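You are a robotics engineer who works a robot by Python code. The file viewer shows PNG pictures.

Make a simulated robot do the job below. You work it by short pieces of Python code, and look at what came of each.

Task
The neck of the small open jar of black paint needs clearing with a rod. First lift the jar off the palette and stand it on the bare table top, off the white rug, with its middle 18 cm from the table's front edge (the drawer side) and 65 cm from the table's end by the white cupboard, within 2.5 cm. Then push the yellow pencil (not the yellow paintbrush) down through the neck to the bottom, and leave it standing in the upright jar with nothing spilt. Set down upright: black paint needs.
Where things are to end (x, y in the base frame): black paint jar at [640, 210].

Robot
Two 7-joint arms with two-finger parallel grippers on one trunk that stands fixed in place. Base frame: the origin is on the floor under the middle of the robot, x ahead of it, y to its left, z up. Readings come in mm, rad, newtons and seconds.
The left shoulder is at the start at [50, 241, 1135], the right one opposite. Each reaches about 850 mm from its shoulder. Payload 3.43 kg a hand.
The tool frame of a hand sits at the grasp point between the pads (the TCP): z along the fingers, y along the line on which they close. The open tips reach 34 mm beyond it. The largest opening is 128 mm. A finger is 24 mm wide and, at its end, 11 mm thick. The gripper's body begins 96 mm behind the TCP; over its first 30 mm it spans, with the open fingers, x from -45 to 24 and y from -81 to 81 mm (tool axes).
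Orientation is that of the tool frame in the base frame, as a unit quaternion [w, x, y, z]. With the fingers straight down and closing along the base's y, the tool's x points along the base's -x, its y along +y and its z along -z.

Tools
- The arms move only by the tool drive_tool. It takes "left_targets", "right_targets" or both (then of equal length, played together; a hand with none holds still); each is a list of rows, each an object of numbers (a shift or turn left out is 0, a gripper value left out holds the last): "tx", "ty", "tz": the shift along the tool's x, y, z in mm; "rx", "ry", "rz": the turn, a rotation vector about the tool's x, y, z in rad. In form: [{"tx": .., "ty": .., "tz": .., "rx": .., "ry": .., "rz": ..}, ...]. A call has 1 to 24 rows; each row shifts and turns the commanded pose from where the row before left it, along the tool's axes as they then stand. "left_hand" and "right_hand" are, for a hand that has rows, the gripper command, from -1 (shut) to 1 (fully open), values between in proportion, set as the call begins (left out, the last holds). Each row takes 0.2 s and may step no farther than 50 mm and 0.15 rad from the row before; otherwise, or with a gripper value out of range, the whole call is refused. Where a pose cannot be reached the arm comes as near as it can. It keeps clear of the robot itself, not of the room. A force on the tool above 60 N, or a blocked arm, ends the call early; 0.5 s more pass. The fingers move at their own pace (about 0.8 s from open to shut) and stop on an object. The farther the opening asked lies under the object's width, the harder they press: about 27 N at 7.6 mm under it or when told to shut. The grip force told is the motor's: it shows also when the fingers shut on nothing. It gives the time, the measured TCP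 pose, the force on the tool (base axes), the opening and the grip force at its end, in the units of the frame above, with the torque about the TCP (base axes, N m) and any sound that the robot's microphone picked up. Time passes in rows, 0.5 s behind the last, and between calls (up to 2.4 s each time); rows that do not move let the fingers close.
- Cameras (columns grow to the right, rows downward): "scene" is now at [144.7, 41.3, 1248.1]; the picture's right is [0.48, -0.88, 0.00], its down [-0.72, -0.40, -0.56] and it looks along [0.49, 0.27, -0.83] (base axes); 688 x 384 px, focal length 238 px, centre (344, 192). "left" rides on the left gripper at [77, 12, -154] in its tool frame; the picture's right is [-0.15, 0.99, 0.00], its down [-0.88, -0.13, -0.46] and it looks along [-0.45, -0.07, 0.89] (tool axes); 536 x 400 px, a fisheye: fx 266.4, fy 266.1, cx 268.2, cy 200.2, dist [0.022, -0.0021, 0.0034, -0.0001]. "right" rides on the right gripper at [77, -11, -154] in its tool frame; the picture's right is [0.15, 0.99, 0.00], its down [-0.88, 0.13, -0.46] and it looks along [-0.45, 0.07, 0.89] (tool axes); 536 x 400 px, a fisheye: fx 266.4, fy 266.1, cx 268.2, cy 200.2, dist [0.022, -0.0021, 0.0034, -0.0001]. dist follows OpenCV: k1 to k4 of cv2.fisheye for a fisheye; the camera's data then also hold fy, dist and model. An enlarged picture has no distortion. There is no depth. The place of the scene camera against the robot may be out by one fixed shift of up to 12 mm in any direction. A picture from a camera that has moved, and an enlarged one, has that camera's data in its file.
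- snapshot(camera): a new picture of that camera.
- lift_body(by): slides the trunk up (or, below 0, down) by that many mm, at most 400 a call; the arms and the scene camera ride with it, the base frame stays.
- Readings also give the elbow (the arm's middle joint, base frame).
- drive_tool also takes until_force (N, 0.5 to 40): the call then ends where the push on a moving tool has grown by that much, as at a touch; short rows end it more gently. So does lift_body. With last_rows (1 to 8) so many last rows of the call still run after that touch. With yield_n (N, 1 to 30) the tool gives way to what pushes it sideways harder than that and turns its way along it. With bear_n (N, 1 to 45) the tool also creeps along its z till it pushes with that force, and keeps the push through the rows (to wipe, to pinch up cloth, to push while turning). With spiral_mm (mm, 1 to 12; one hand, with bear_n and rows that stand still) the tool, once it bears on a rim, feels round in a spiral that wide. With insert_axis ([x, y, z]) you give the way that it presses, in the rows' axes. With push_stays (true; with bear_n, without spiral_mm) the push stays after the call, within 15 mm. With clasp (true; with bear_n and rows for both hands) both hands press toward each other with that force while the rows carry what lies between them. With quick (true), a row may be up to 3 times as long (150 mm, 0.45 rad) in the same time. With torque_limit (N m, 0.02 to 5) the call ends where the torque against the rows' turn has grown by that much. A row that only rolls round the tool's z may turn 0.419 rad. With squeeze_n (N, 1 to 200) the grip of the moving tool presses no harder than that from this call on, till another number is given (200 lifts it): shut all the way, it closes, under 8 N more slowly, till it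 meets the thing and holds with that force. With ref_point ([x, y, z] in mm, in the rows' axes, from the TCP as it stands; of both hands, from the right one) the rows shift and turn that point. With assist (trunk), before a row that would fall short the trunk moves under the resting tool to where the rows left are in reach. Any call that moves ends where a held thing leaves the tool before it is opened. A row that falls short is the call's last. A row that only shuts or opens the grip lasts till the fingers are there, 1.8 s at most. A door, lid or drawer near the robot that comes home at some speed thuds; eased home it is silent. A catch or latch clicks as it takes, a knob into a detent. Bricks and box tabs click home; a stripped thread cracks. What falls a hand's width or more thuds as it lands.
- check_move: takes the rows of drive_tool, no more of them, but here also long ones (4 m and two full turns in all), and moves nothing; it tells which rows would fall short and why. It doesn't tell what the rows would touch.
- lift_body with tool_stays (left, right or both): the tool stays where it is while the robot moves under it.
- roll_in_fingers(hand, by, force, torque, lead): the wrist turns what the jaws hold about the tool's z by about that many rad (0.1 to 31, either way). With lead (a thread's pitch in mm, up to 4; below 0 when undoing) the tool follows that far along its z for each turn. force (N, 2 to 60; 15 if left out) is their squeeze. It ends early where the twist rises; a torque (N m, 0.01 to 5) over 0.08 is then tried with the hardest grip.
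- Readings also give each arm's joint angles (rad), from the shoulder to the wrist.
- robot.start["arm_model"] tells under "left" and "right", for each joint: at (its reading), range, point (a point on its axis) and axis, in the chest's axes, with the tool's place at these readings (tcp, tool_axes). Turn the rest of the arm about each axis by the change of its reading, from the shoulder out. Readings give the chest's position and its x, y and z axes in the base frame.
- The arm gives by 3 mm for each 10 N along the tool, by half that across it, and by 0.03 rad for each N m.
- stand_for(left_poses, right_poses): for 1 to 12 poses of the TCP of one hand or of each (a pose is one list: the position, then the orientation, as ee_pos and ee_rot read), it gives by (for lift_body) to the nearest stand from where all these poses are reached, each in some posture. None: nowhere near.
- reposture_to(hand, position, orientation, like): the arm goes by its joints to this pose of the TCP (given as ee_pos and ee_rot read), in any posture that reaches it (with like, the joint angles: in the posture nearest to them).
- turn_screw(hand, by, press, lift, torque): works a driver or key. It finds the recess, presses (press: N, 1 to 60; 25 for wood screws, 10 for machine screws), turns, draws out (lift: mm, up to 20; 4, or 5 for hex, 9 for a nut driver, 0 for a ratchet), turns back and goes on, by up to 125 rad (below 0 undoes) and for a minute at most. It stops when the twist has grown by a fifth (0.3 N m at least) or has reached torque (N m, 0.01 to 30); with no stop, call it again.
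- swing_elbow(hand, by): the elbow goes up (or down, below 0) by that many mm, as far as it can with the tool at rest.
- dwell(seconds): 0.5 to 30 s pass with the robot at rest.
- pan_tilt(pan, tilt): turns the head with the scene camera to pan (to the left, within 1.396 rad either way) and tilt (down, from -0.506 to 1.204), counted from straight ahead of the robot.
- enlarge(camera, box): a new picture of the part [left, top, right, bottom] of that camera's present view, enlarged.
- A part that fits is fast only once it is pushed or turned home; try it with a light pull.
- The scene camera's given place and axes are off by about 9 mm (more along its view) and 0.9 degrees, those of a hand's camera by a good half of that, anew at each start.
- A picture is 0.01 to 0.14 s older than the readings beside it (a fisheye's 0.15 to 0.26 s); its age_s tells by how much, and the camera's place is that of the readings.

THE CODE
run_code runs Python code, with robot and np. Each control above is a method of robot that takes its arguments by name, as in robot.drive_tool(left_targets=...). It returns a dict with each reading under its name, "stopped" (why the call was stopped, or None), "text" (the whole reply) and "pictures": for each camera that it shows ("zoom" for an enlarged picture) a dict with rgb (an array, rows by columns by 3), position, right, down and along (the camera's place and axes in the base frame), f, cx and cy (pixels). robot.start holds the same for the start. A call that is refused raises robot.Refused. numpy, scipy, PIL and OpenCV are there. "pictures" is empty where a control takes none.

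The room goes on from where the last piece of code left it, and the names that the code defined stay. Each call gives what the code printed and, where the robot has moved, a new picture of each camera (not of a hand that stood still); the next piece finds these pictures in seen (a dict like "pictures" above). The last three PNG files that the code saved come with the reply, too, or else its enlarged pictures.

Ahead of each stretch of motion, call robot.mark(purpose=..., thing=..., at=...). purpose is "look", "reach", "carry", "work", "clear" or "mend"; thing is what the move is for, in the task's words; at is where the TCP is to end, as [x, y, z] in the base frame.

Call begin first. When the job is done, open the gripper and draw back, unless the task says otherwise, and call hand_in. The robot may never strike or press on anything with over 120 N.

Request:
begin()

```text
The code runs in /workdir/runs/start0.
clock: 0.0
left_ee_pos: [275.0, 344.6, 1128.8]
left_ee_rot: [0.001, -0.001, 1.0, 0.0]
left_ft_force: [0.5, 0.5, -0.4]
left_torque: [0.0, 0.01, 0.01]
left_opening: 128.0
left_grip_force: 0.2
left_joint angles: [0.255, 2.124, 0.304, 2.103, -0.803, 1.733, -2.527]
left_elbow: [24.3, 501.7, 1302.7]
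right_ee_pos: [437.8, 34.7, 1118.9]
right_ee_rot: [0.0, -0.001, 1.0, 0.0]
right_ft_force: [0.4, -0.4, -0.4]
right_torque: [-0.02, -0.01, 0.0]
right_opening: 128.3
right_grip_force: 0.0
right_joint angles: [1.967, 0.03, -1.389, 1.206, -1.253, 1.878, -1.878]
right_elbow: [335.9, -230.6, 1260.2]
trunk travel left (down, up): [-307.0, 95.0]
chest position: [0.9, -0.2, 1135.6]
chest axes: [[1.0, 0.0004, 0.0], [-0.0004, 1.0, 0.0], [0.0, 0.0, 1.0]]
head pan, tilt: [0.504, 0.974]
at 0 s; pictures: scene, right, left
```

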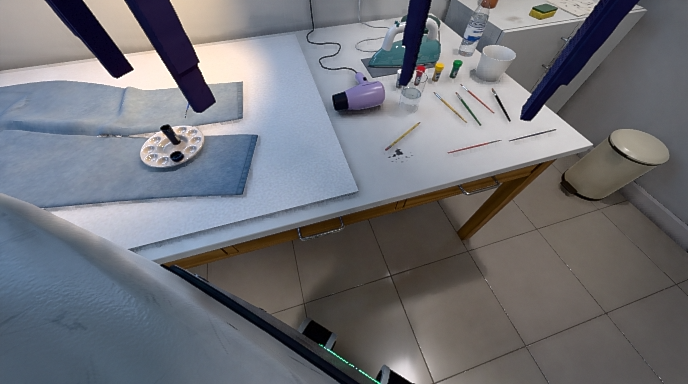

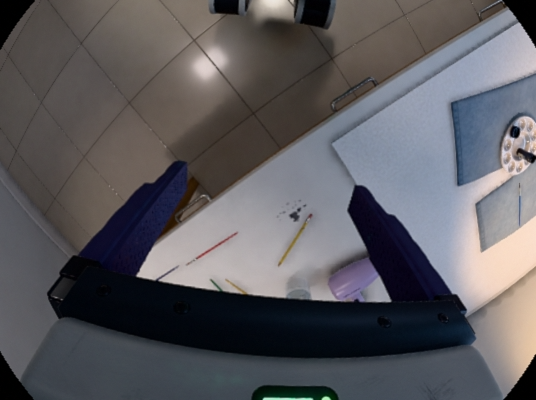

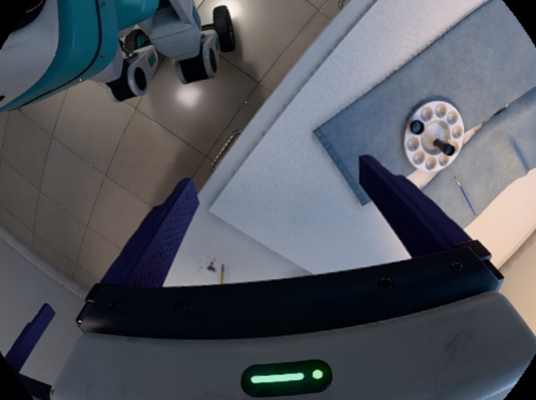

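```python
from PIL import Image
import cv2, os
print(robot.start.keys())
for k,p in robot.start['pictures'].items():
    print(k,{a:(b if a!='rgb' else b.shape) for a,b in p.items()})
print(robot.start['arm_model'])
def save(p,name):
    Image.fromarray(p['rgb'] if isinstance(p,dict) else p).save(name)
z1=robot.enlarge(camera='scene',box=[120,100,230,185])
z2=robot.enlarge(camera='scene',box=[370,70,570,185])
z3=robot.enlarge(camera='left',box=[385,85,485,185])
for z in (z1,z2,z3):
    print({a:(b if a!='rgb' else b.shape) for a,b in z['pictures']['zoom'].items()})
```

```text
dict_keys(['stopped', 'text', 'clock', 'left_ee_pos', 'left_ee_rot', 'left_ft_force', 'left_torque', 'left_opening', 'left_grip_force', 'left_joint angles', 'left_elbow', 'right_ee_pos', 'right_ee_rot', 'right_ft_force', 'right_torque', 'right_opening', 'right_grip_force', 'right_joint angles', 'right_elbow', 'trunk travel left (down, up)', 'chest position', 'chest axes', 'head pan, tilt', 'pictures', 'arm_model'])
scene {'position': array([ 144.7,   41.3, 1248.1]), 'right': array([ 0.483 , -0.8756,  0.    ]), 'down': array([-0.7238, -0.3993, -0.5627]), 'along': array([ 0.4927,  0.2718, -0.8266]), 'f': 238.2, 'cx': 344.0, 'cy': 192.0, 'age_s': 0.018, 'rgb': (384, 688, 3)}
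right {'position': array([ 362.7,   24.1, 1274.3]), 'right': array([-0.1476,  0.9891,  0.0014]), 'down': array([0.8803, 0.1307, 0.456 ]), 'along': array([ 0.4509,  0.0685, -0.8899]), 'f': 266.4, 'cx': 268.2, 'cy': 200.2, 'fy': 266.1, 'dist': array([ 0.022 , -0.0021,  0.0034, -0.0001]), 'model': 'fisheye', 'age_s': 0.193, 'rgb': (400, 536, 3)}
left {'position': array([ 197.4,  357.1, 1281.5]), 'right': array([ 1.424e-01,  9.898e-01, -8.000e-04]), 'down': array([ 0.88  , -0.1262,  0.458 ]), 'along': array([ 0.4533, -0.0659, -0.889 ]), 'f': 266.4, 'cx': 268.2, 'cy': 200.2, 'fy': 266.1, 'dist': array([ 0.022 , -0.0021,  0.0034, -0.0001]), 'model': 'fisheye', 'age_s': 0.228, 'rgb': (400, 536, 3)}
{'left': {'at': [0.25569, 2.12337, 0.30421, 2.10399, -0.80303, 1.73241, -2.52671], 'range': [[-1.15192, 2.96706], [-0.40143, 2.56563], [-2.56563, 2.56563], [0.03491, 2.51327], [-2.86234, 2.86234], [-2.00713, 2.00713], [-3.00197, 3.00197]], 'point': [[50.0, 176.8, 0.0], [50.0, 241.2, 0.0], [37.7, 320.3, 47.2], [26.0, 501.9, 167.2], [109.9, 460.4, 196.5], [274.5, 344.5, 229.5], [274.6, 344.5, 174.5]], 'axis': [[0.0, -1.0, 0.0], [0.9675, 0.0, 0.2529], [0.1327, -0.8512, -0.5078], [0.4951, 0.5008, -0.71], [-0.8069, 0.568, -0.1621], [0.5756, 0.8178, 0.0], [-0.0009, 0.0007, 1.0]], 'slides': [False, False, False, False, False, False, False], 'tcp': [274.8, 344.4, -6.5], 'tool_axes': [[-1.0, -0.0015, -0.0009], [-0.0015, 1.0, -0.0007], [0.0009, -0.0007, -1.0]]}, 'right': {'at': [1.96734, 0.02897, -1.38998, 1.2069, -1.2528, 1.87797, -1.87815], 'range': [[-1.15192, 2.96706], [-0.40143, 2.56563], [-2.56563, 2.56563], [0.03491, 2.51327], [-2.86234, 2.86234], [-2.00713, 2.00713], [-3.00197, 3.00197]], 'point': [[50.0, -176.7, 0.0], [50.0, -241.1, 0.0], [135.7, -243.8, 35.9], [335.0, -230.5, 123.2],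 [380.1, -150.8, 158.2], [438.9, 34.5, 220.0], [438.9, 34.6, 165.0]], 'axis': [[0.0, -1.0, 0.0], [0.3862, 0.0, -0.9224], [0.922, -0.029, 0.3861], [-0.3847, -0.1797, 0.9054], [0.2879, 0.9086, 0.3027], [-0.9533, 0.302, 0.0002], [-0.0001, 0.0004, -1.0]], 'slides': [False, False, False, False, False, False, False], 'tcp': [438.9, 34.6, -16.0], 'tool_axes': [[-1.0, -0.0005, 0.0001], [-0.0005, 1.0, 0.0004], [-0.0001, 0.0004, -1.0]]}}
{'position': array([ 144.7,   41.3, 1248.1]), 'right': array([ 0.483 , -0.8756,  0.    ]), 'down': array([-0.7238, -0.3993, -0.5627]), 'along': array([ 0.4927,  0.2718, -0.8266]), 'f': 1076.2, 'cx': 1107.5, 'cy': 415.6, 'age_s': 0.018, 'rgb': (384, 688, 3)}
{'position': array([ 144.7,   41.3, 1248.1]), 'right': array([ 0.483 , -0.8756,  0.    ]), 'down': array([-0.7238, -0.3993, -0.5627]), 'along': array([ 0.4927,  0.2718, -0.8266]), 'f': 795.4, 'cx': -76.7, 'cy': 407.4, 'age_s': 0.018, 'rgb': (384, 688, 3)}
{'position': array([ 197.4,  357.1, 1281.5]), 'right': array([ 1.424e-01,  9.898e-01, -8.000e-04]), 'down': array([ 0.88  , -0.1262,  0.458 ]), 'along': array([ 0.4533, -0.0659, -0.889 ]), 'f': 815.5, 'cx': -381.2, 'cy': 536.4, 'age_s': 0.228, 'rgb': (536, 536, 3)}
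at 0 s; pictures: 002_zoom.png, 003_zoom.png, 004_zoom.png
```

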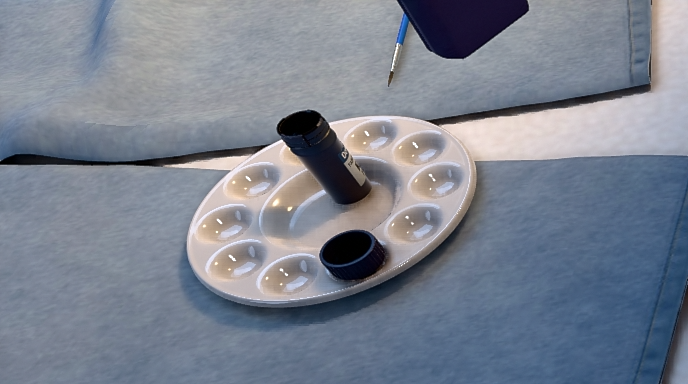

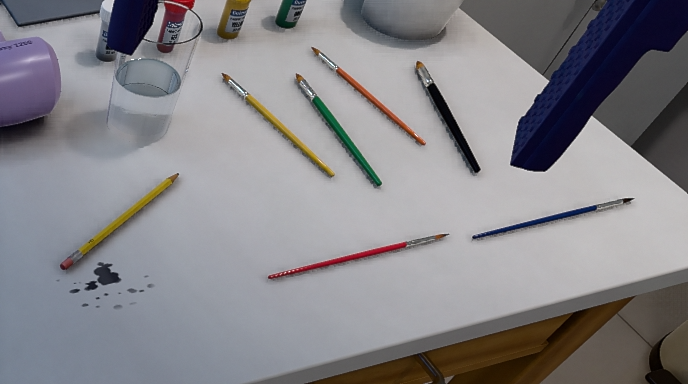

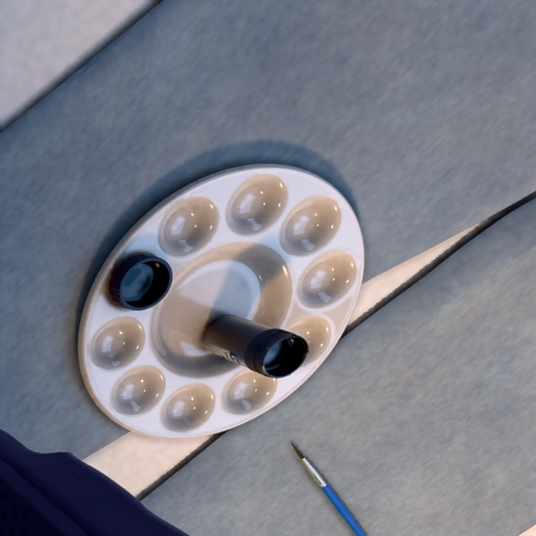

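```python
def ray(p,u,v):
    if p.get('model')=='fisheye':
        K=np.array([[p['f'],0,p['cx']],[0,p['fy'],p['cy']],[0,0,1.]])
        x,y=cv2.fisheye.undistortPoints(np.array([[[u,v]]],float),K,np.array(p['dist'],float))[0,0]
    else:
        x=(u-p['cx'])/p['f']; y=(v-p['cy'])/p.get('fy',p['f'])
    d=x*np.array(p['right'])+y*np.array(p['down'])+np.array(p['along'])
    return np.array(p['position'],float), d/np.linalg.norm(d)
def onz(p,u,v,z):
    o,d=ray(p,u,v); return o+d*(z-o[2])/d[2]
def tri(obs):
    A=np.zeros((3,3));b=np.zeros(3);rs=[ray(*o) for o in obs]
    for o,d in rs:
        M=np.eye(3)-np.outer(d,d);A+=M;b+=M@o
    X=np.linalg.solve(A,b)
    return X,[float(np.linalg.norm((np.eye(3)-np.outer(d,d))@(X-o))) for o,d in rs]
def proj(p,X):
    q=np.array(X,float)-p['position']
    c=np.array([q@p['right'],q@p['down'],q@p['along']])
    if p.get('model')=='fisheye':
        K=np.array([[p['f'],0,p['cx']],[0,p['fy'],p['cy']],[0,0,1.]])
        return cv2.fisheye.distortPoints(np.array([[[c[0]/c[2],c[1]/c[2]]]]),K,np.array(p['dist'],float))[0,0]
    return np.array([p['cx']+p['f']*c[0]/c[2],p['cy']+p['f']*c[1]/c[2]])
def zoom(cam,box):
    return robot.enlarge(camera=cam,box=box)['pictures']['zoom']
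def big(p,name,box=None,s=2):
    im=Image.fromarray(p['rgb'])
    if box: im=im.crop(box)
    im.resize((int(im.width*s),int(im.height*s)),Image.BICUBIC).save(name)
np.set_printoptions(precision=2,suppress=True)
S0=robot.start['pictures']
sJ=z1['pictures']['zoom']; lJ=z3['pictures']['zoom']; sP0=z2['pictures']['zoom']
sP=zoom('scene',[350,105,464,169])
rP=zoom('right',[255,195,335,275])
rJ=zoom('right',[475,115,535,185])
for n,p in (('a',sP),('b',rP),('c',rJ)): save(p,n+'.png'); print(p['rgb'].shape,p['f'],p['cx'],p['cy'])
```

```text
(384, 688, 3) 1429.3 -34.0 522.0
(536, 536, 3) 1704.3 87.5 34.1
(536, 536, 3) 881.7 -850.2 520.6
at 0 s; pictures: a.png, b.png, c.png
```

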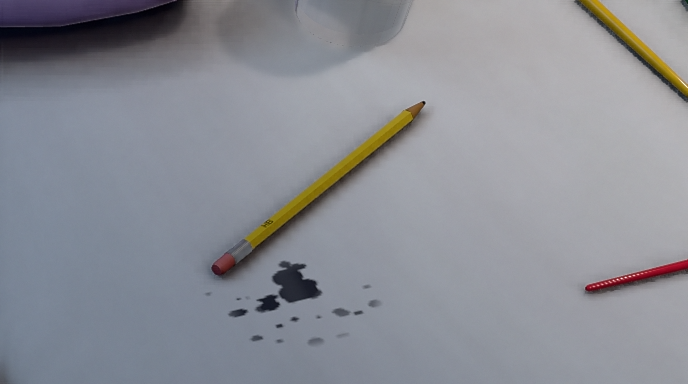

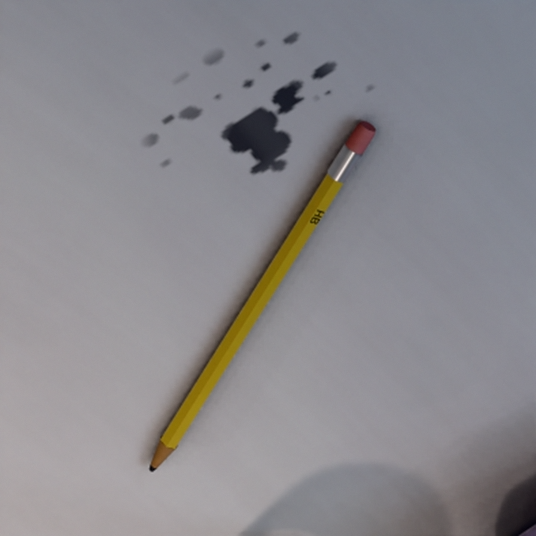

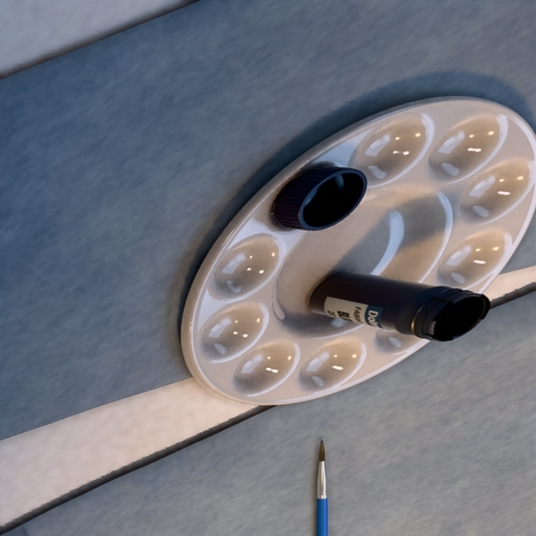

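```python
print('jar top',tri([(sJ,300.5,123.5),(lJ,286,356),(rJ,461,316)]))
print('jar top sl',tri([(sJ,300.5,123.5),(lJ,286,356)]))
print('jar top lr',tri([(rJ,461,316),(lJ,286,356)]))
print('cap top',tri([(sJ,348,247),(lJ,145,282),(rJ,333,198)]))
print('brush tip',tri([(sJ,388.5,86),(lJ,291.5,441),(rJ,322,439)]))
print('pencil tip',tri([(sP,425,101),(rP,151,471)]))
print('pencil end',tri([(sP,217,269),(rP,367,126)]))
print('stain',tri([(sP,237,313),(rP,324,70)]),tri([(sP,374,303),(rP,150,140)]),tri([(sP,316,342),(rP,214,56)]))
big(S0['scene'],'a.png',s=2);big(S0['right'],'b.png',s=2);big(S0['left'],'c.png',s=2)
```

```text
jar top (array([372.42, 733.06, 802.17]), [10.23036956174097, 6.948829569275963, 5.40577761920662])
jar top sl (array([370.27, 730.22, 801.72]), [8.302172642658437, 8.302172642658478])
jar top lr (array([374.72, 721.12, 814.82]), [0.683605541572216, 0.6836055415722221])
cap top (array([326.64, 664.26, 768.08]), [8.969035993129923, 6.019550484082884, 5.143575531051747])
brush tip (array([456.  , 793.1 , 748.14]), [10.618533934677425, 6.751026696577828, 5.5308732988277045])
pencil tip (array([868.57, 130.53, 692.08]), [1.808256464333533, 1.8082564643334846])
pencil end (array([679.14, 183.5 , 697.24]), [0.7715087076596394, 0.7715087076597142])
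stain (array([659.71, 162.92, 692.37]), [0.9310635922587541, 0.9310635922587384]) (array([700.58, 101.95, 692.71]), [1.629527531376118, 1.6295275313761262]) (array([658.82, 119.23, 694.51]), [0.9340255601733525, 0.9340255601734142])
at 0 s; pictures: a.png, b.png, c.png
```

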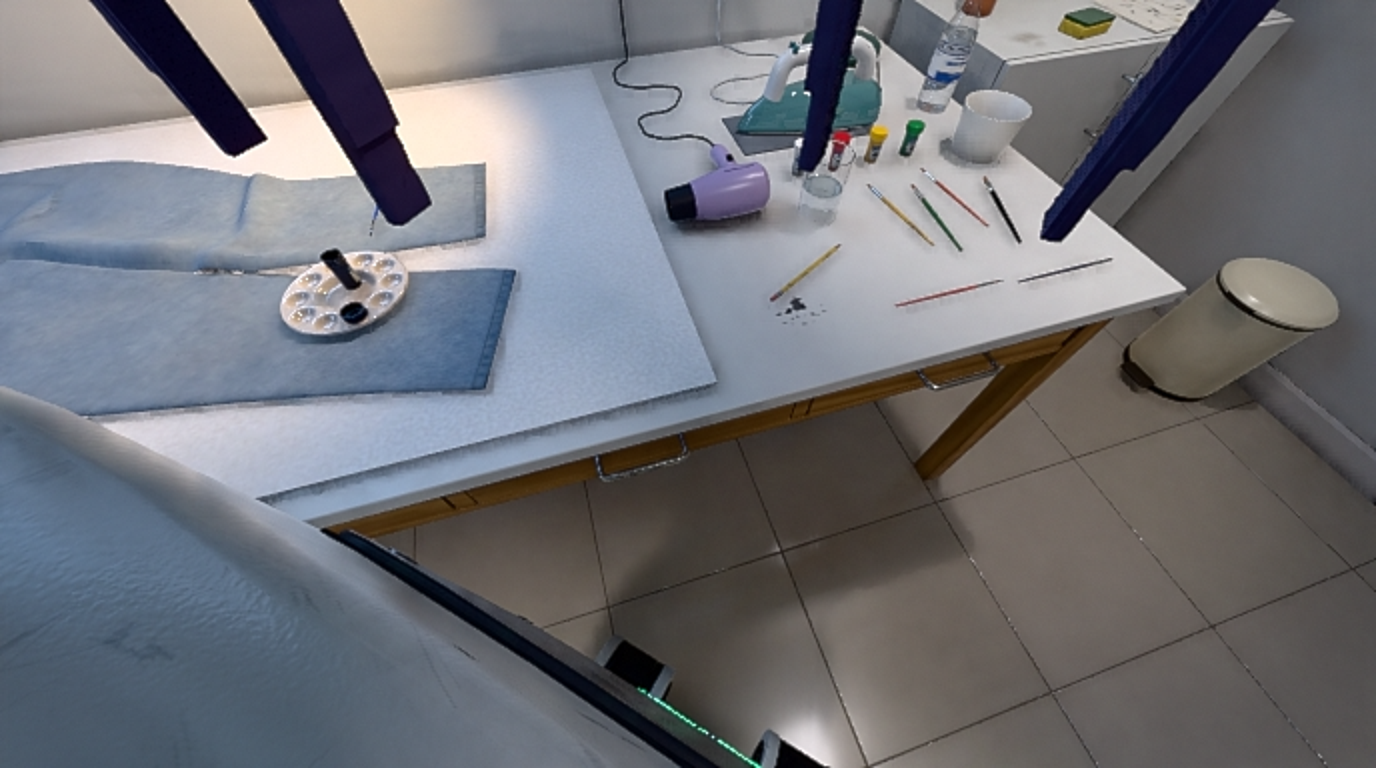

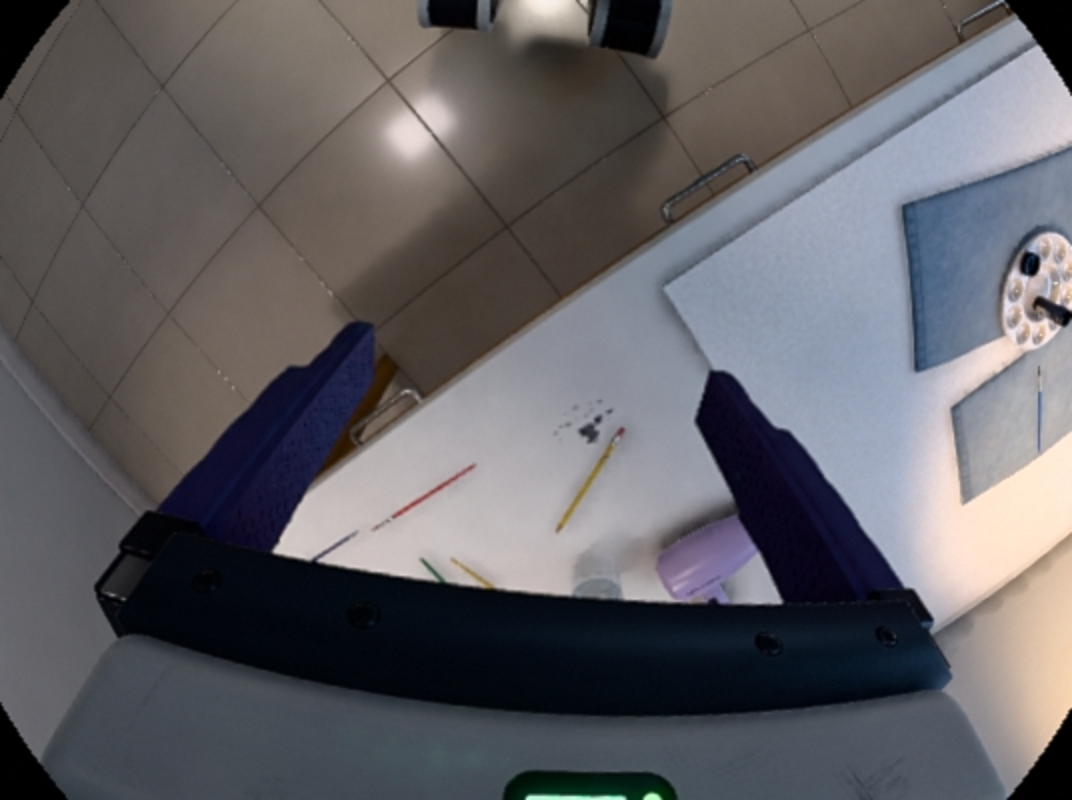

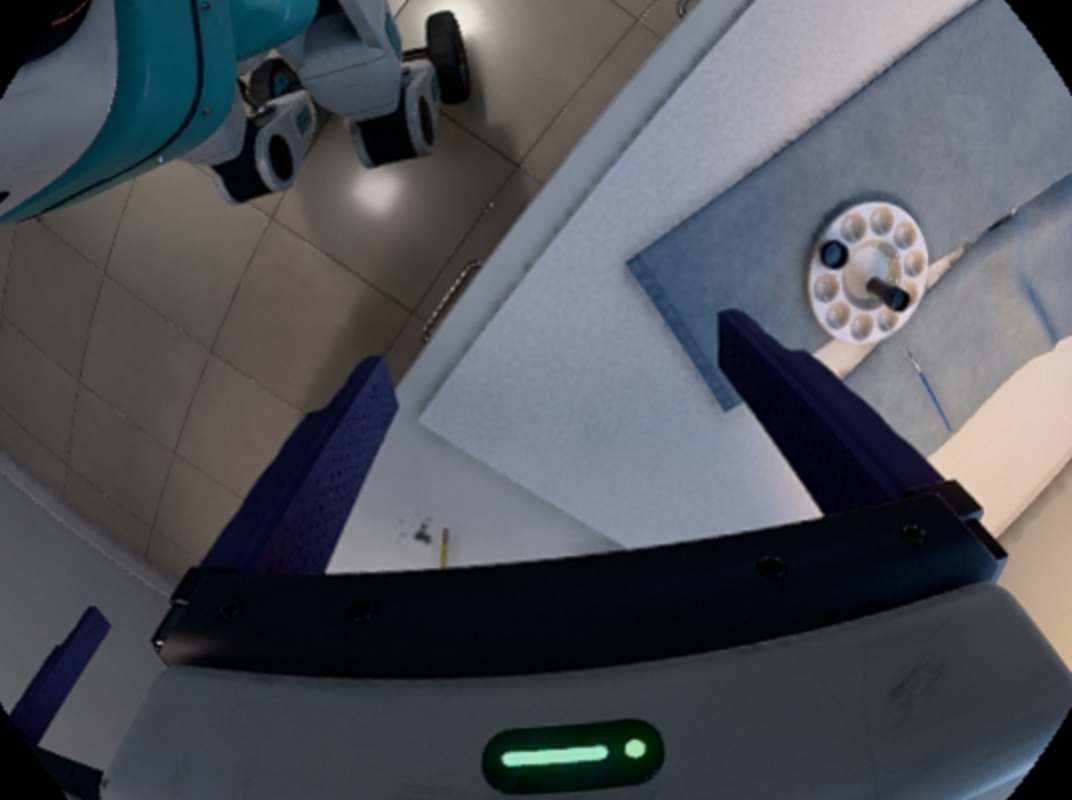

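```python
lP=zoom('left',[175,200,265,290])
rR=zoom('right',[265,125,355,215])
sR=zoom('scene',[320,140,434,204])
for n,p in (('a',lP),('b',rR),('c',sR)): big(p,n+'.png',s=2); print(p['rgb'].shape,p['f'],p['cx'],p['cy'])
```

```text
(536, 536, 3) 1463.7 553.3 1.5
(536, 536, 3) 1495.0 18.4 449.2
(384, 688, 3) 1429.3 146.0 312.0
at 0 s; pictures: a.png, b.png, c.png
```

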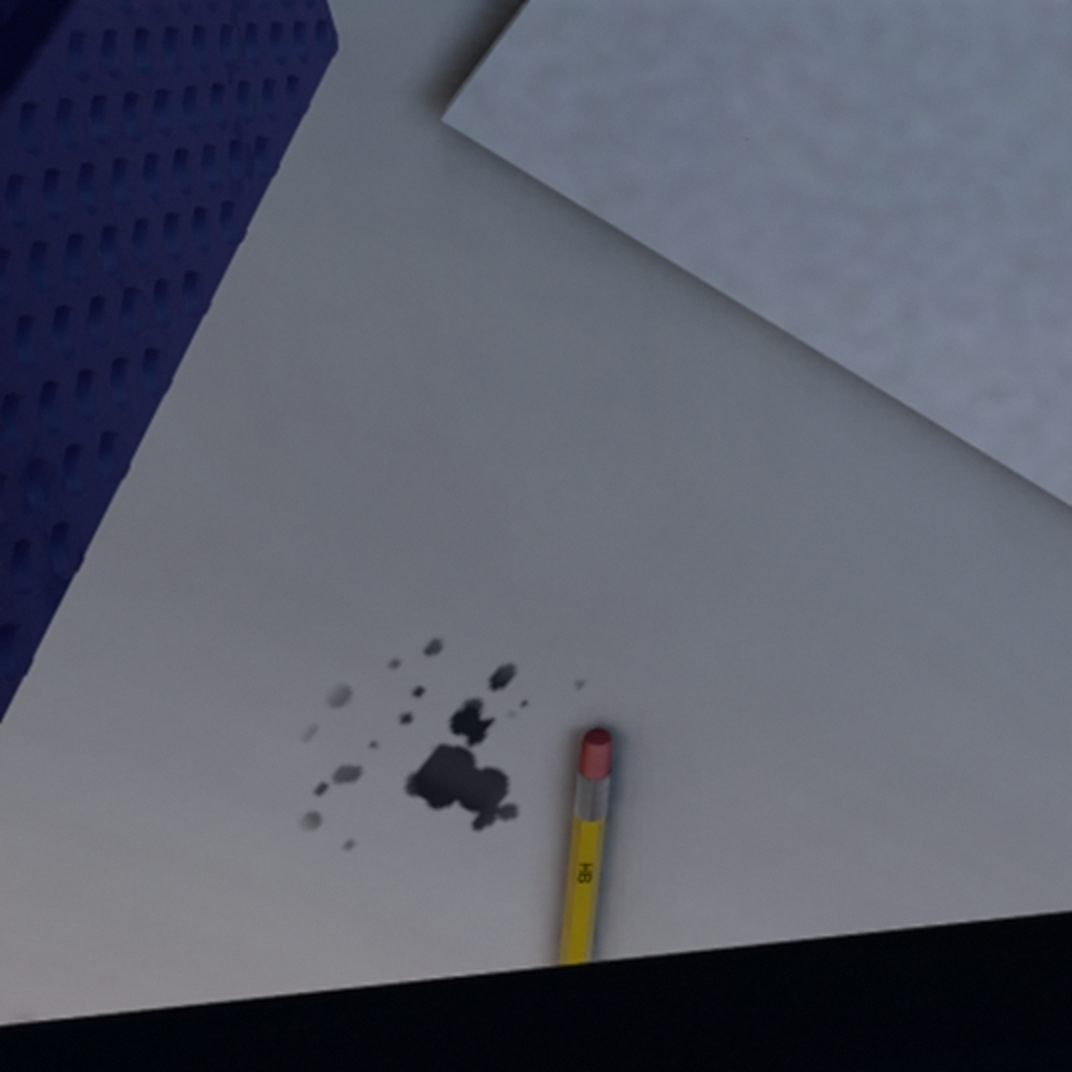

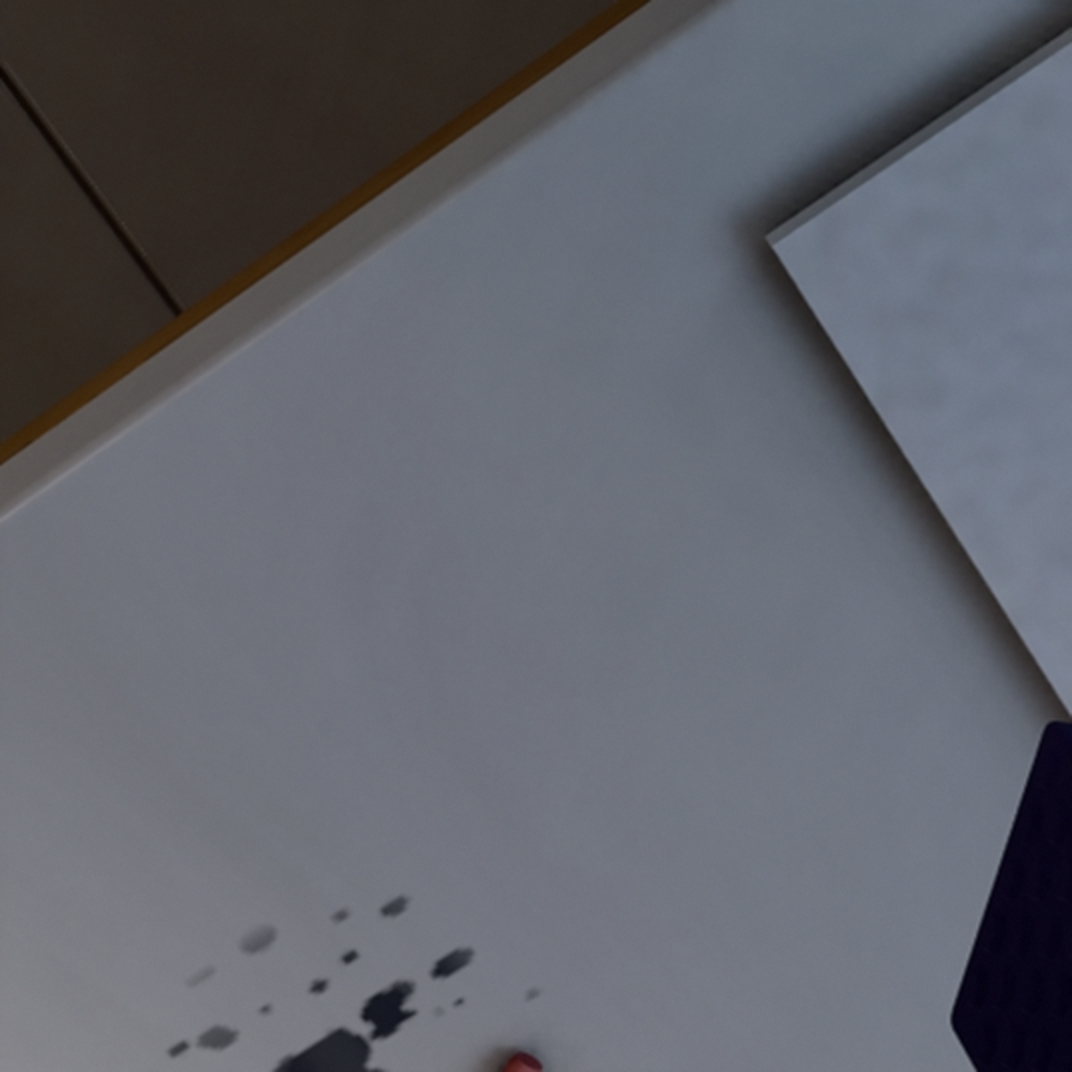

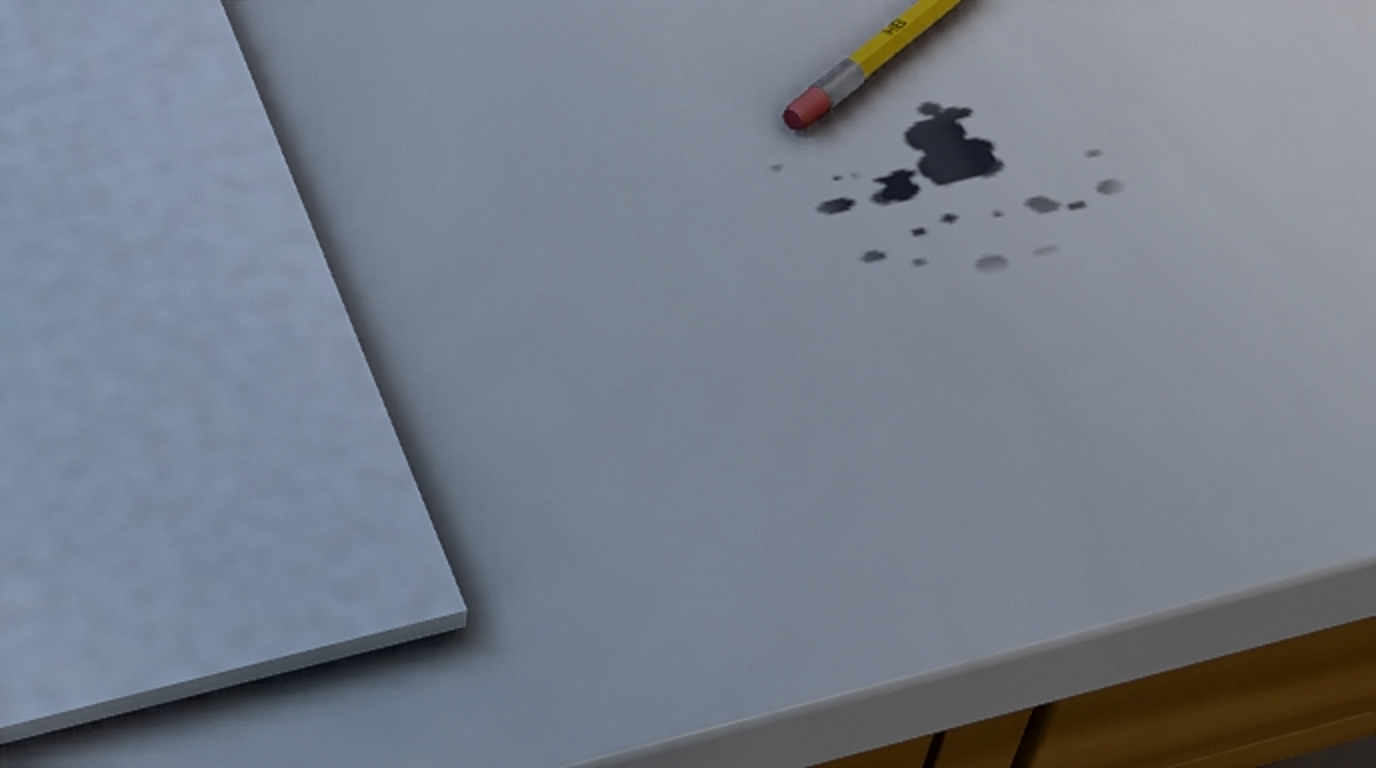

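```python
lF=zoom('left',[70,60,270,260])
rF=zoom('right',[110,0,350,200])
sF=zoom('scene',[280,200,620,384])
for n,p in (('a',lF),('b',rF),('c',sF)):
    im=np.clip((p['rgb']/255.)**0.7*255*1.2,0,255).astype('uint8'); big({'rgb':im},n+'.png',s=2); print(p['rgb'].shape,p['f'],p['cx'],p['cy'])
```

```text
(536, 536, 3) 522.2 532.0 383.3
(536, 536, 3) 433.0 366.9 500.4
(384, 688, 3) 482.0 129.5 -4.5
at 0 s; pictures: a.png, b.png, c.png
```

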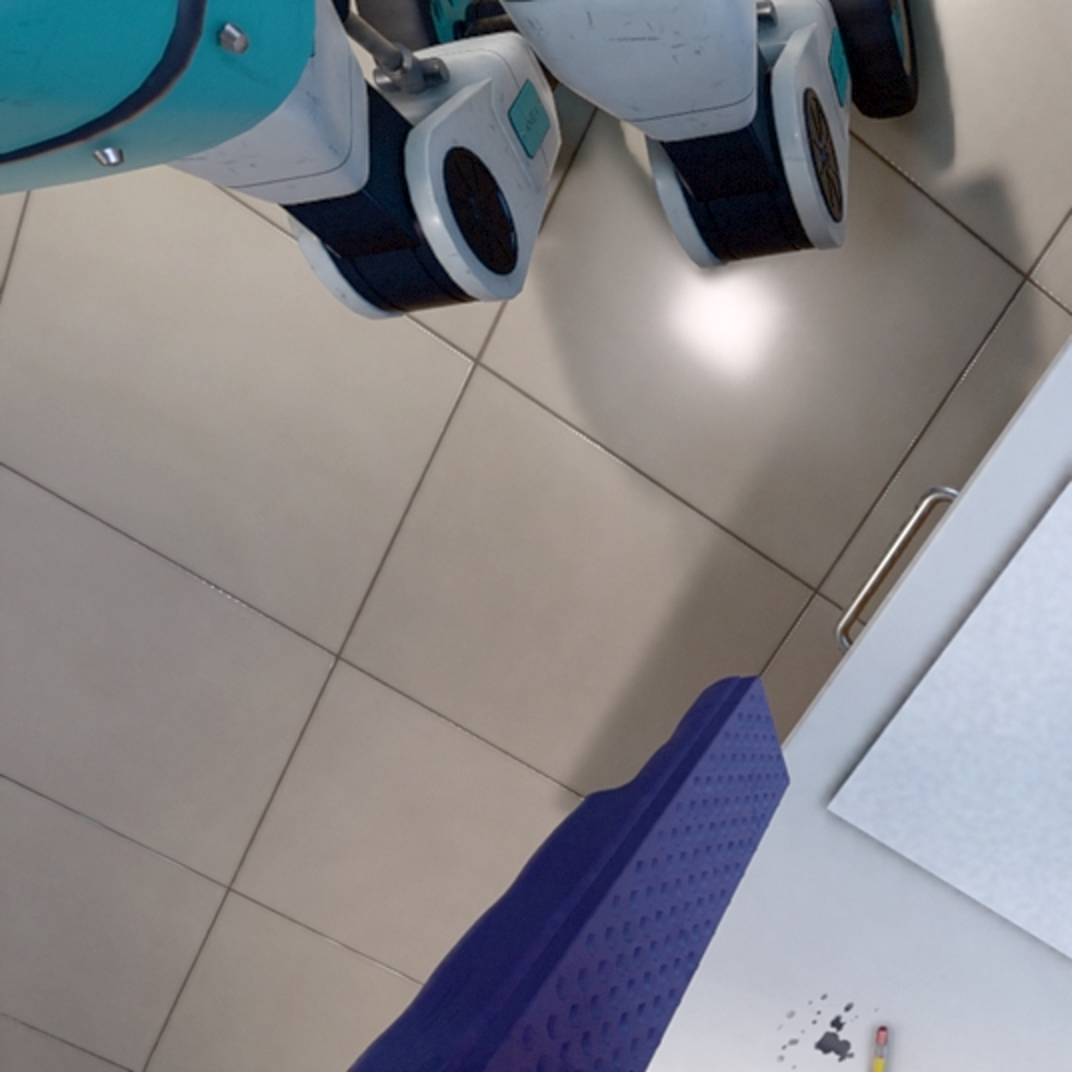

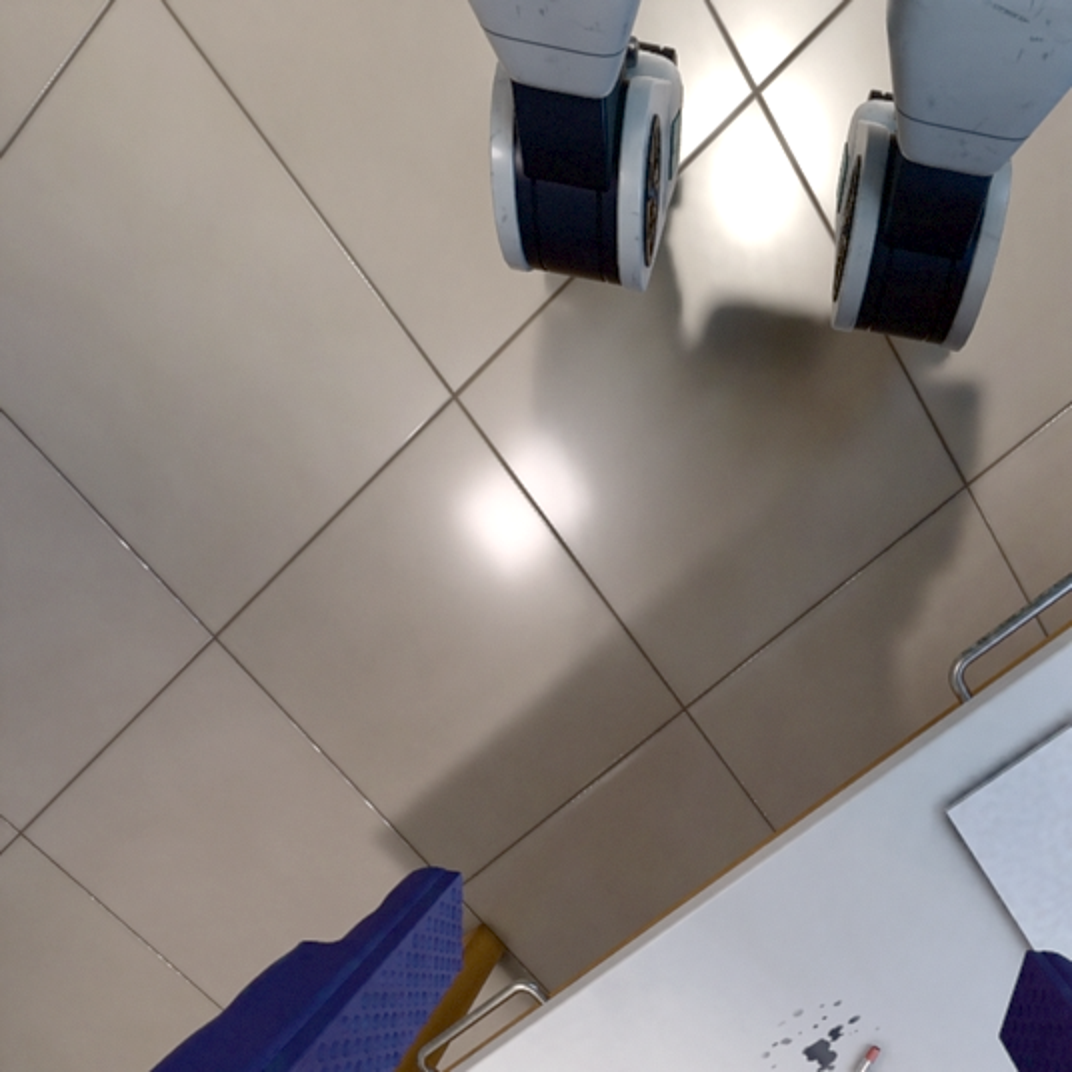

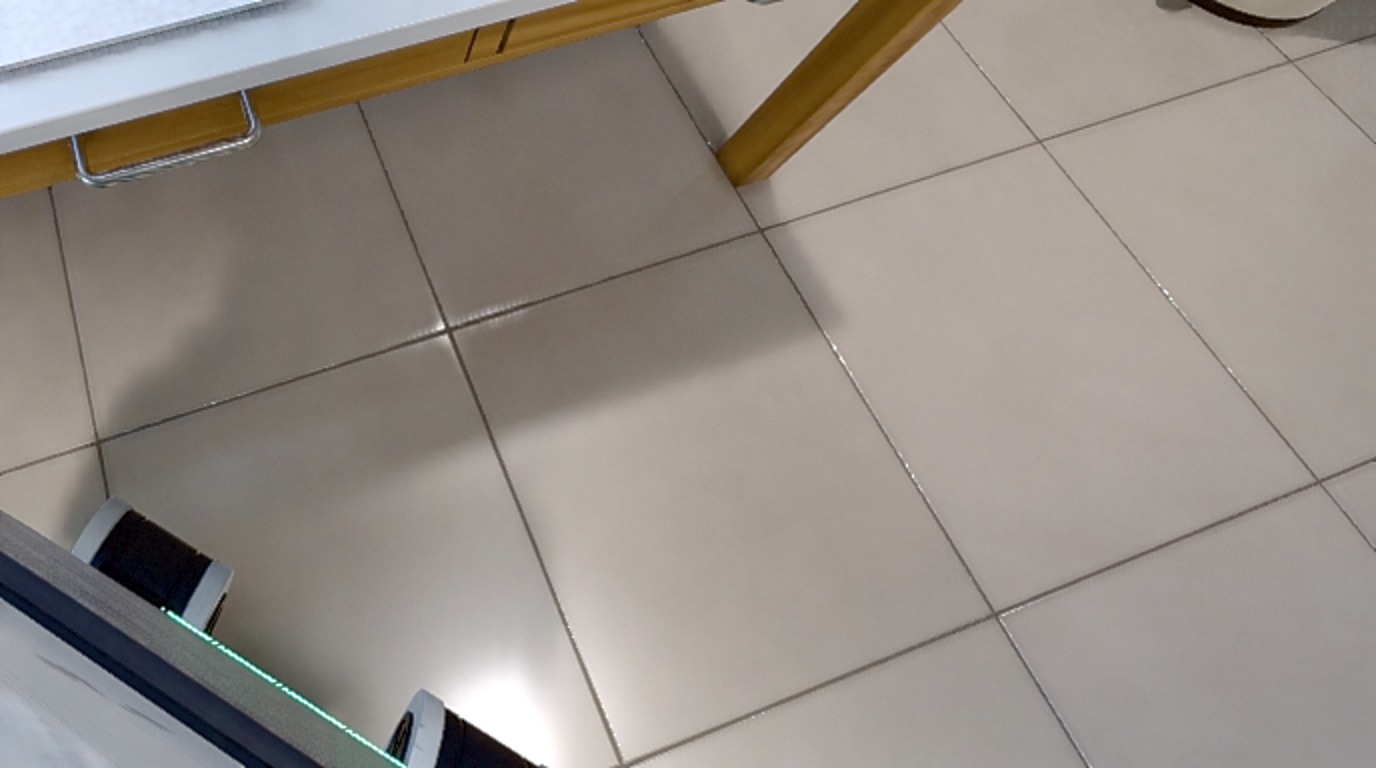

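```python
from scipy.spatial.transform import Rotation as Rot, Slerp
from scipy.optimize import least_squares
def h(u,v,s=2): return ((u+0.5)/s-0.5,(v+0.5)/s-0.5)
for nm,p,pts in (('l',lF,[(1028,277),(816,590),(476,362),(337,656),(229,888)]),('r',rF,[(967,486),(685,710),(455,397),(216,637),(20,833),(757,92)]),('s',sF,[(98,442),(449,330),(762,230),(1041,141),(1291,61),(624,766),(996,613),(1320,482)])):
    for q in pts: print(nm,q,onz(p,*h(*q),0))
OBS=[]
def add(name,cam,p,u,v,sig=1.0): OBS.append((name,cam,p,u,v,sig))
for n,l,r,s in [('fA',(1028,277),(967,486),(98,442)),('fB',(816,590),(685,710),(449,330)),('fC',(476,362),(455,397),(624,766)),('fD',(337,656),(216,637),(996,613)),('fE',(229,888),(20,833),(1320,482))]:
    add(n,'left',lF,*h(*l),0.7);add(n,'right',rF,*h(*r),0.7);add(n,'scene',sF,*h(*s),0.7)
for n,l,r,s in [('t1',(502,676),(452,963),(836,206)),('t2',(433,647),(394,906),(874,257)),('t3',(340,695),(258,939),(992,263)),('t4',(321,789),(178,1049),(1077,206)),('t5',(579,684),(532,994),(776,168)),('rug',(443,120),(773,246),(466,607))]:
    add(n,'left',lP,*h(*l));add(n,'right',rR,*h(*r));add(n,'scene',sR,*h(*s))
for n,s,l,r in [('jar',(300.5,123.5),(286,356),(461,316)),('cap',(348,247),(145,282),(333,198)),('brush',(388.5,86),(291.5,441),(322,439))]:
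    add(n,'left',lJ,*l,1.5);add(n,'right',rJ,*r,1.5);add(n,'scene',sJ,*s,1.5)
add('ptip','scene',sP,425,101);add('ptip','right',rP,151,471)
add('pend','scene',sR,*h(793,120));add('pend','right',rP,367,126);add('pend','left',lP,*h(597,737))
CAMS=['scene','left','right']
def corr(p,e):
    # e: rotvec(3, rad) and shift(3, mm) in the camera's own axes
    R=np.column_stack([p['right'],p['down'],p['along']]); U,_,Vt=np.linalg.svd(R); R=U@Vt
    R2=R@Rot.from_rotvec(e[:3]).as_matrix()
    q=dict(p); q['position']=np.array(p['position'])+R@e[3:]; q['right'],q['down'],q['along']=R2.T
    return q
ERR={c:np.zeros(6) for c in CAMS}
def BA(extra=None,verbose=True):
    global ERR,PT,ZT,COV
    names=sorted({o[0] for o in OBS})
    x0=[np.zeros(18),[720.]]
    for n in names:
        ob=[(o[2],o[3],o[4]) for o in OBS if o[0]==n]
        x0.append(tri(ob)[0] if len(ob)>1 else onz(*ob[0],720))
    x0=np.concatenate(x0)
    def f(x):
        E={c:x[6*i:6*i+6] for i,c in enumerate(CAMS)};P={n:x[19+3*i:22+3*i] for i,n in enumerate(names)}
        r=[]
        for n,c,p,u,v,s in OBS: r+=list((proj(corr(p,E[c]),P[n])-[u,v])/s)
        for c in CAMS:
            sa,st=(0.009,7) if c=='scene' else (0.0055,3)
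            r+=list(E[c][:3]/sa)+list(E[c][3:]/st)
        for n in names:
            if n[0]=='f': r.append(P[n][2]/1.0)
            if n[0]=='t': r.append((P[n][2]-x[18])/0.3)
        if extra: r+=list(extra(E,P,x[18]))
        return np.array(r)
    sc=np.concatenate([np.tile([0.01]*3+[5]*3,3),[5],np.ones(3*len(names))*5])
    s=least_squares(f,x0,x_scale=sc)
    x=s.x;COV=np.linalg.inv(s.jac.T@s.jac);sd=np.sqrt(np.diag(COV))
    ERR={c:x[6*i:6*i+6] for i,c in enumerate(CAMS)};PT={n:x[19+3*i:22+3*i] for i,n in enumerate(names)};ZT=x[18]
    if verbose:
        print('cost',2*s.cost,'dof',len(s.fun)-len(x),'ZT',ZT,sd[18])
        for c in CAMS: print(c,np.degrees(ERR[c][:3]),ERR[c][3:])
        for i,n in enumerate(names): print(n,PT[n],sd[19+3*i:22+3*i])
        for i,o in enumerate(OBS):
            if np.abs(s.fun[2*i:2*i+2]).max()>2.2: print('res',o[0],o[1],s.fun[2*i:2*i+2])
BA()
```

```text
l (1028, 277) [238.46 309.19   0.  ]
l (816, 590) [555.67 -14.18   0.  ]
l (476, 362) [ 235.53 -333.63    0.  ]
l (337, 656) [ 553.61 -657.45    0.  ]
l (229, 888) [ 874.33 -981.14    0.  ]
r (967, 486) [239.13 305.67   0.  ]
r (685, 710) [562.01 -14.7    0.  ]
r (455, 397) [ 240.63 -336.19    0.  ]
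r (216, 637) [ 561.54 -656.81    0.  ]
r (20, 833) [ 885.03 -981.03    0.  ]
r (757, 92) [-81.68 -15.76   0.  ]
s (98, 442) [228.93 306.93   0.  ]
s (449, 330) [551.1   -8.09   0.  ]
s (762, 230) [ 875.35 -324.94    0.  ]
s (1041, 141) [1199.07 -641.51    0.  ]
s (1291, 61) [1522.58 -957.42    0.  ]
s (624, 766) [ 236.27 -329.69    0.  ]
s (996, 613) [ 559.28 -645.61    0.  ]
s (1320, 482) [ 880.13 -961.99    0.  ]
cost 14.316011649058995 dof 55 ZT 738.2189392484804 3.0124531943323145
scene [-0.05  0.35  0.47] [  2.28 -10.63  -3.97]
left [-0.01  0.18 -0.22] [-0.43  0.81 -0.6 ]
right [-0.02  0.05  0.07] [ 0.51 -2.42  1.25]
brush [457.43 785.44 757.15] [3.7  4.41 3.87]
cap [329.09 656.9  778.39] [3.21 3.71 3.39]
fA [238.76 308.65  -0.12] [4.96 4.71 0.99]
fB [559.47 -12.4   -0.05] [5.26 4.86 0.99]
fC [ 239.43 -333.18   -0.02] [5.22 5.26 0.99]
fD [ 560.17 -654.35    0.12] [5.94 6.41 0.99]
fE [ 881.58 -976.91    0.01] [7.4  8.33 1.  ]
jar [374.17 724.36 812.25] [3.33 3.99 3.45]
pend [652.08 170.74 741.76] [3.33 2.96 3.11]
ptip [818.61 119.28 745.42] [4.36 3.31 3.88]
rug [479.92 176.1  745.28] [2.93 2.74 2.98]
t1 [633.81 151.33 738.23] [3.26 2.94 3.02]
t2 [622.87 137.12 738.21] [3.22 2.93 3.02]
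t3 [634.27 111.48 738.19] [3.27 2.96 3.02]
t4 [661.82  99.68 738.22] [3.38 3.02 3.02]
t5 [638.52 169.01 738.25] [3.28 2.95 3.02]
at 0 s; pictures: none, as the robot has not moved
```

```python
def C(p,c): return corr(p,ERR[c])
sc=C(S0['scene'],'scene')
cor=onz(sc,*h(1186,287),ZT); e1=onz(C(sR,'scene'),*h(590,762),ZT); e2=onz(C(sR,'scene'),*h(1370,556),ZT); e3=onz(sc,*h(1020,150),ZT)
u=(e1-cor)/np.linalg.norm(e1-cor); v=np.array([u[1],-u[0],0])
print(cor,e1,e2,e3,u,v,'goal',cor+650*u+180*v)
for n,q,z in (('dryer nozzle',(668,205),775),('dryer back',(765,185),780),('glass',(818,215),738),('rug far',(592,70),745)): print(n,onz(sc,*h(*q),z))
AM=robot.start['arm_model']
def fk(side,q,chest=np.array([0.9,-0.2,1135.6])):
    m=AM[side];R=np.eye(3);t=np.zeros(3);pts=[]
    for i in range(7):
        p=np.array(m['point'][i]);pts.append(R@p+t+chest)
        Ri=Rot.from_rotvec(np.array(m['axis'][i])*(q[i]-m['at'][i])).as_matrix()
        t=R@(p-Ri@p)+t;R=R@Ri
    return R@np.array(m['tcp'])+t+chest,R@np.array(m['tool_axes']).T,pts
def q2R(q): return Rot.from_quat([q[1],q[2],q[3],q[0]]).as_matrix()
def R2q(R): q=Rot.from_matrix(R).as_quat(); return [q[3],q[0],q[1],q[2]]
def pose(r,side='left'): return np.array(r[side+'_ee_pos'],float),q2R(r[side+'_ee_rot'])
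def Rtilt(az,t):
    az,t=np.radians([az,t]);d=np.array([np.cos(az),np.sin(az),0]);up=np.array([0,0,1.])
    z=np.sin(t)*d-np.cos(t)*up;x=np.cos(t)*d+np.sin(t)*up
    return np.column_stack([x,np.cross(z,x),z])
def rows_of(start,poses):
    p,R=start;out=[]
    for p2,R2 in poses:
        t=R.T@(p2-p);r=Rot.from_matrix(R.T@R2).as_rotvec()
        out.append(dict(zip(['tx','ty','tz','rx','ry','rz'],map(float,[*t,*r]))));p,R=p2,R2
    return out
def ease(n,a=0.2):
    t=(np.arange(n)+.5)/n;w=np.minimum(1,np.minimum(t,1-t)/a);return np.cumsum(w)/w.sum()
def bez(P,s):
    P=[np.array(p,float) for p in P]
    while len(P)>1: P=[(1-s)*a+s*b for a,b in zip(P,P[1:])]
    return P[0]
def path(start,ctrl,R2,n,a=0.2):
    sl=Slerp([0,1],Rot.from_matrix([start[1],R2]))
    ss=np.linspace(0,1,400);pp=np.array([bez([start[0]]+list(ctrl),s) for s in ss]);L=np.r_[0,np.cumsum(np.linalg.norm(np.diff(pp,axis=0),axis=1))]+ss*1e-6
    return [(bez([start[0]]+list(ctrl),np.interp(min(s,1)*L[-1],L,ss)),sl(min(s,1)).as_matrix()) for s in ease(n,a)]
def mx(rows): return max(np.linalg.norm([r['tx'],r['ty'],r['tz']]) for r in rows),max(np.linalg.norm([r['rx'],r['ry'],r['rz']]) for r in rows)
cmd=pose(robot.start)
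AZ=np.degrees(np.arctan2(*(PT['ptip']-PT['pend'])[1::-1]));print('az',AZ)
Rg=Rtilt(AZ,20)
d=np.array([np.cos(np.radians(AZ)),np.sin(np.radians(AZ)),0]);UP=np.array([0,0,1.])
Pj=np.array([374,724,787.])-18*Rg[:,2]
Ppre=Pj-95*Rg[:,2]
Pput=Pj+np.array([640-374,210-724,-17])
Ppen=PT['pend']+50*d-33*Rg[:,2]
def Rins(az): return Rtilt(az+180,20-90)
plan=[(Ppre,Rg),(Pj,Rg),(Pj+60*UP,Rg),(Pput+60*UP,Rg),(Pput,Rg),(Pput+70*UP,Rg),(Ppen+80*UP,Rg),(Ppen,Rg),(Ppen+100*UP,Rg)]
for az in (-45,-60,-75):
    Ri=Rins(az);Pi=np.array([640,210,738+57+20+125.])-33*Ri[:,2]
    print(az,Ri[:,2],Ri@Rg.T@d,robot.check_move(left_targets=rows_of(cmd,plan+[(Pi,Ri),(Pi-77*UP,Ri)]))['text'])
```

```text
[ 982.49 -375.53  738.22] [461.13 137.08 738.22] [592.62   6.53 738.22] [1268.11 -102.28  738.22] [-0.71  0.7   0.  ] [0.7  0.71 0.  ] goal [645.2  208.53 738.22]
dryer nozzle [738.64 396.67 775.  ]
dryer back [858.34 275.68 780.  ]
glass [882.88 180.3  738.  ]
rug far [1139.62  832.66  745.  ]
az -17.171050029889212
-45 [ 0.66 -0.66 -0.34] [-0.  0. -1.] every row is in reach
-60 [ 0.47 -0.81 -0.34] [-0.  0. -1.] every row is in reach
-75 [ 0.24 -0.91 -0.34] [-0.  0. -1.] left hand would fall short: row 10 (row 10: the arm is stretched; short by 78.0 mm and 1.536 rad; another posture of the arm reaches the last pose; with assist the robot looks for a place from which the rows are in reach)
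at 0 s; pictures: scene
```

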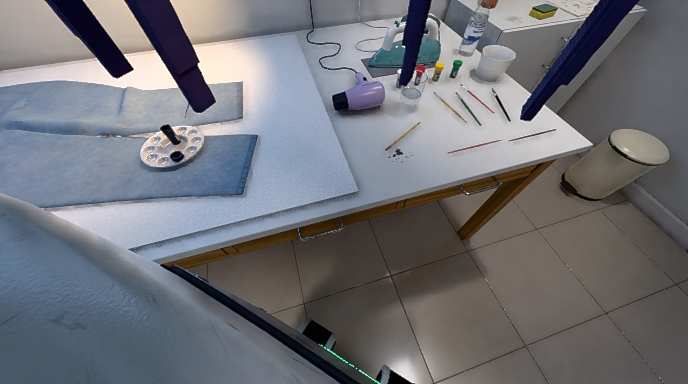

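```python
def gv(mm): return mm/64.-1
def go(poses,hand=None,check=True,**kw):
    global cmd,last
    rows=rows_of(cmd,poses)
    if check:
        t=robot.check_move(left_targets=rows)['text']
        if 'every row is in reach' not in t: raise RuntimeError(t)
    if hand is not None: kw['left_hand']=hand
    last=robot.drive_tool(left_targets=rows,**kw)
    m=pose(last)
    print('max step',mx(rows),'err',m[0]-poses[-1][0],np.degrees(Rot.from_matrix(m[1]@poses[-1][1].T).as_rotvec()))
    cmd=poses[-1] if not last['stopped'] else m
    print('\n'.join(l for l in last['text'].split('\n') if not l.startswith(('right_','chest axes','head'))))
    return last
robot.mark(purpose='reach',thing='jar of black paint',at=[float(x) for x in Pj])
ps=path(cmd,[Ppre-120*Rg[:,2],Ppre],Rg,24,a=0.15)
print(mx(rows_of(cmd,ps)))
go(ps,hand=gv(60))
```

```text
(np.float64(23.651326682627378), np.float64(0.1391366501935389))
max step (np.float64(23.651326682627378), np.float64(0.1391366501935389)) err [-0.17 -0.31 -1.39] [-0.02  0.09  0.11]
clock: 5.3
left_ee_pos: [336.9, 735.1, 891.8]
left_ee_rot: [0.026, 0.974, -0.146, 0.171]
left_ft_force: [0.6, 0.2, -0.2]
left_torque: [-0.01, 0.0, 0.0]
left_opening: 60.6
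left_grip_force: 0.1
left_joint angles: [0.426, 1.712, -0.775, 0.963, -0.944, 1.196, -1.108]
left_elbow: [52.1, 551.7, 1172.5]
left joints allow a turn about the tool's z of: [1.92, -4.712]
trunk travel left (down, up): [-307.0, 95.0]
chest position: [0.9, -0.1, 1136.1]
at 5 s; pictures: scene, left
```

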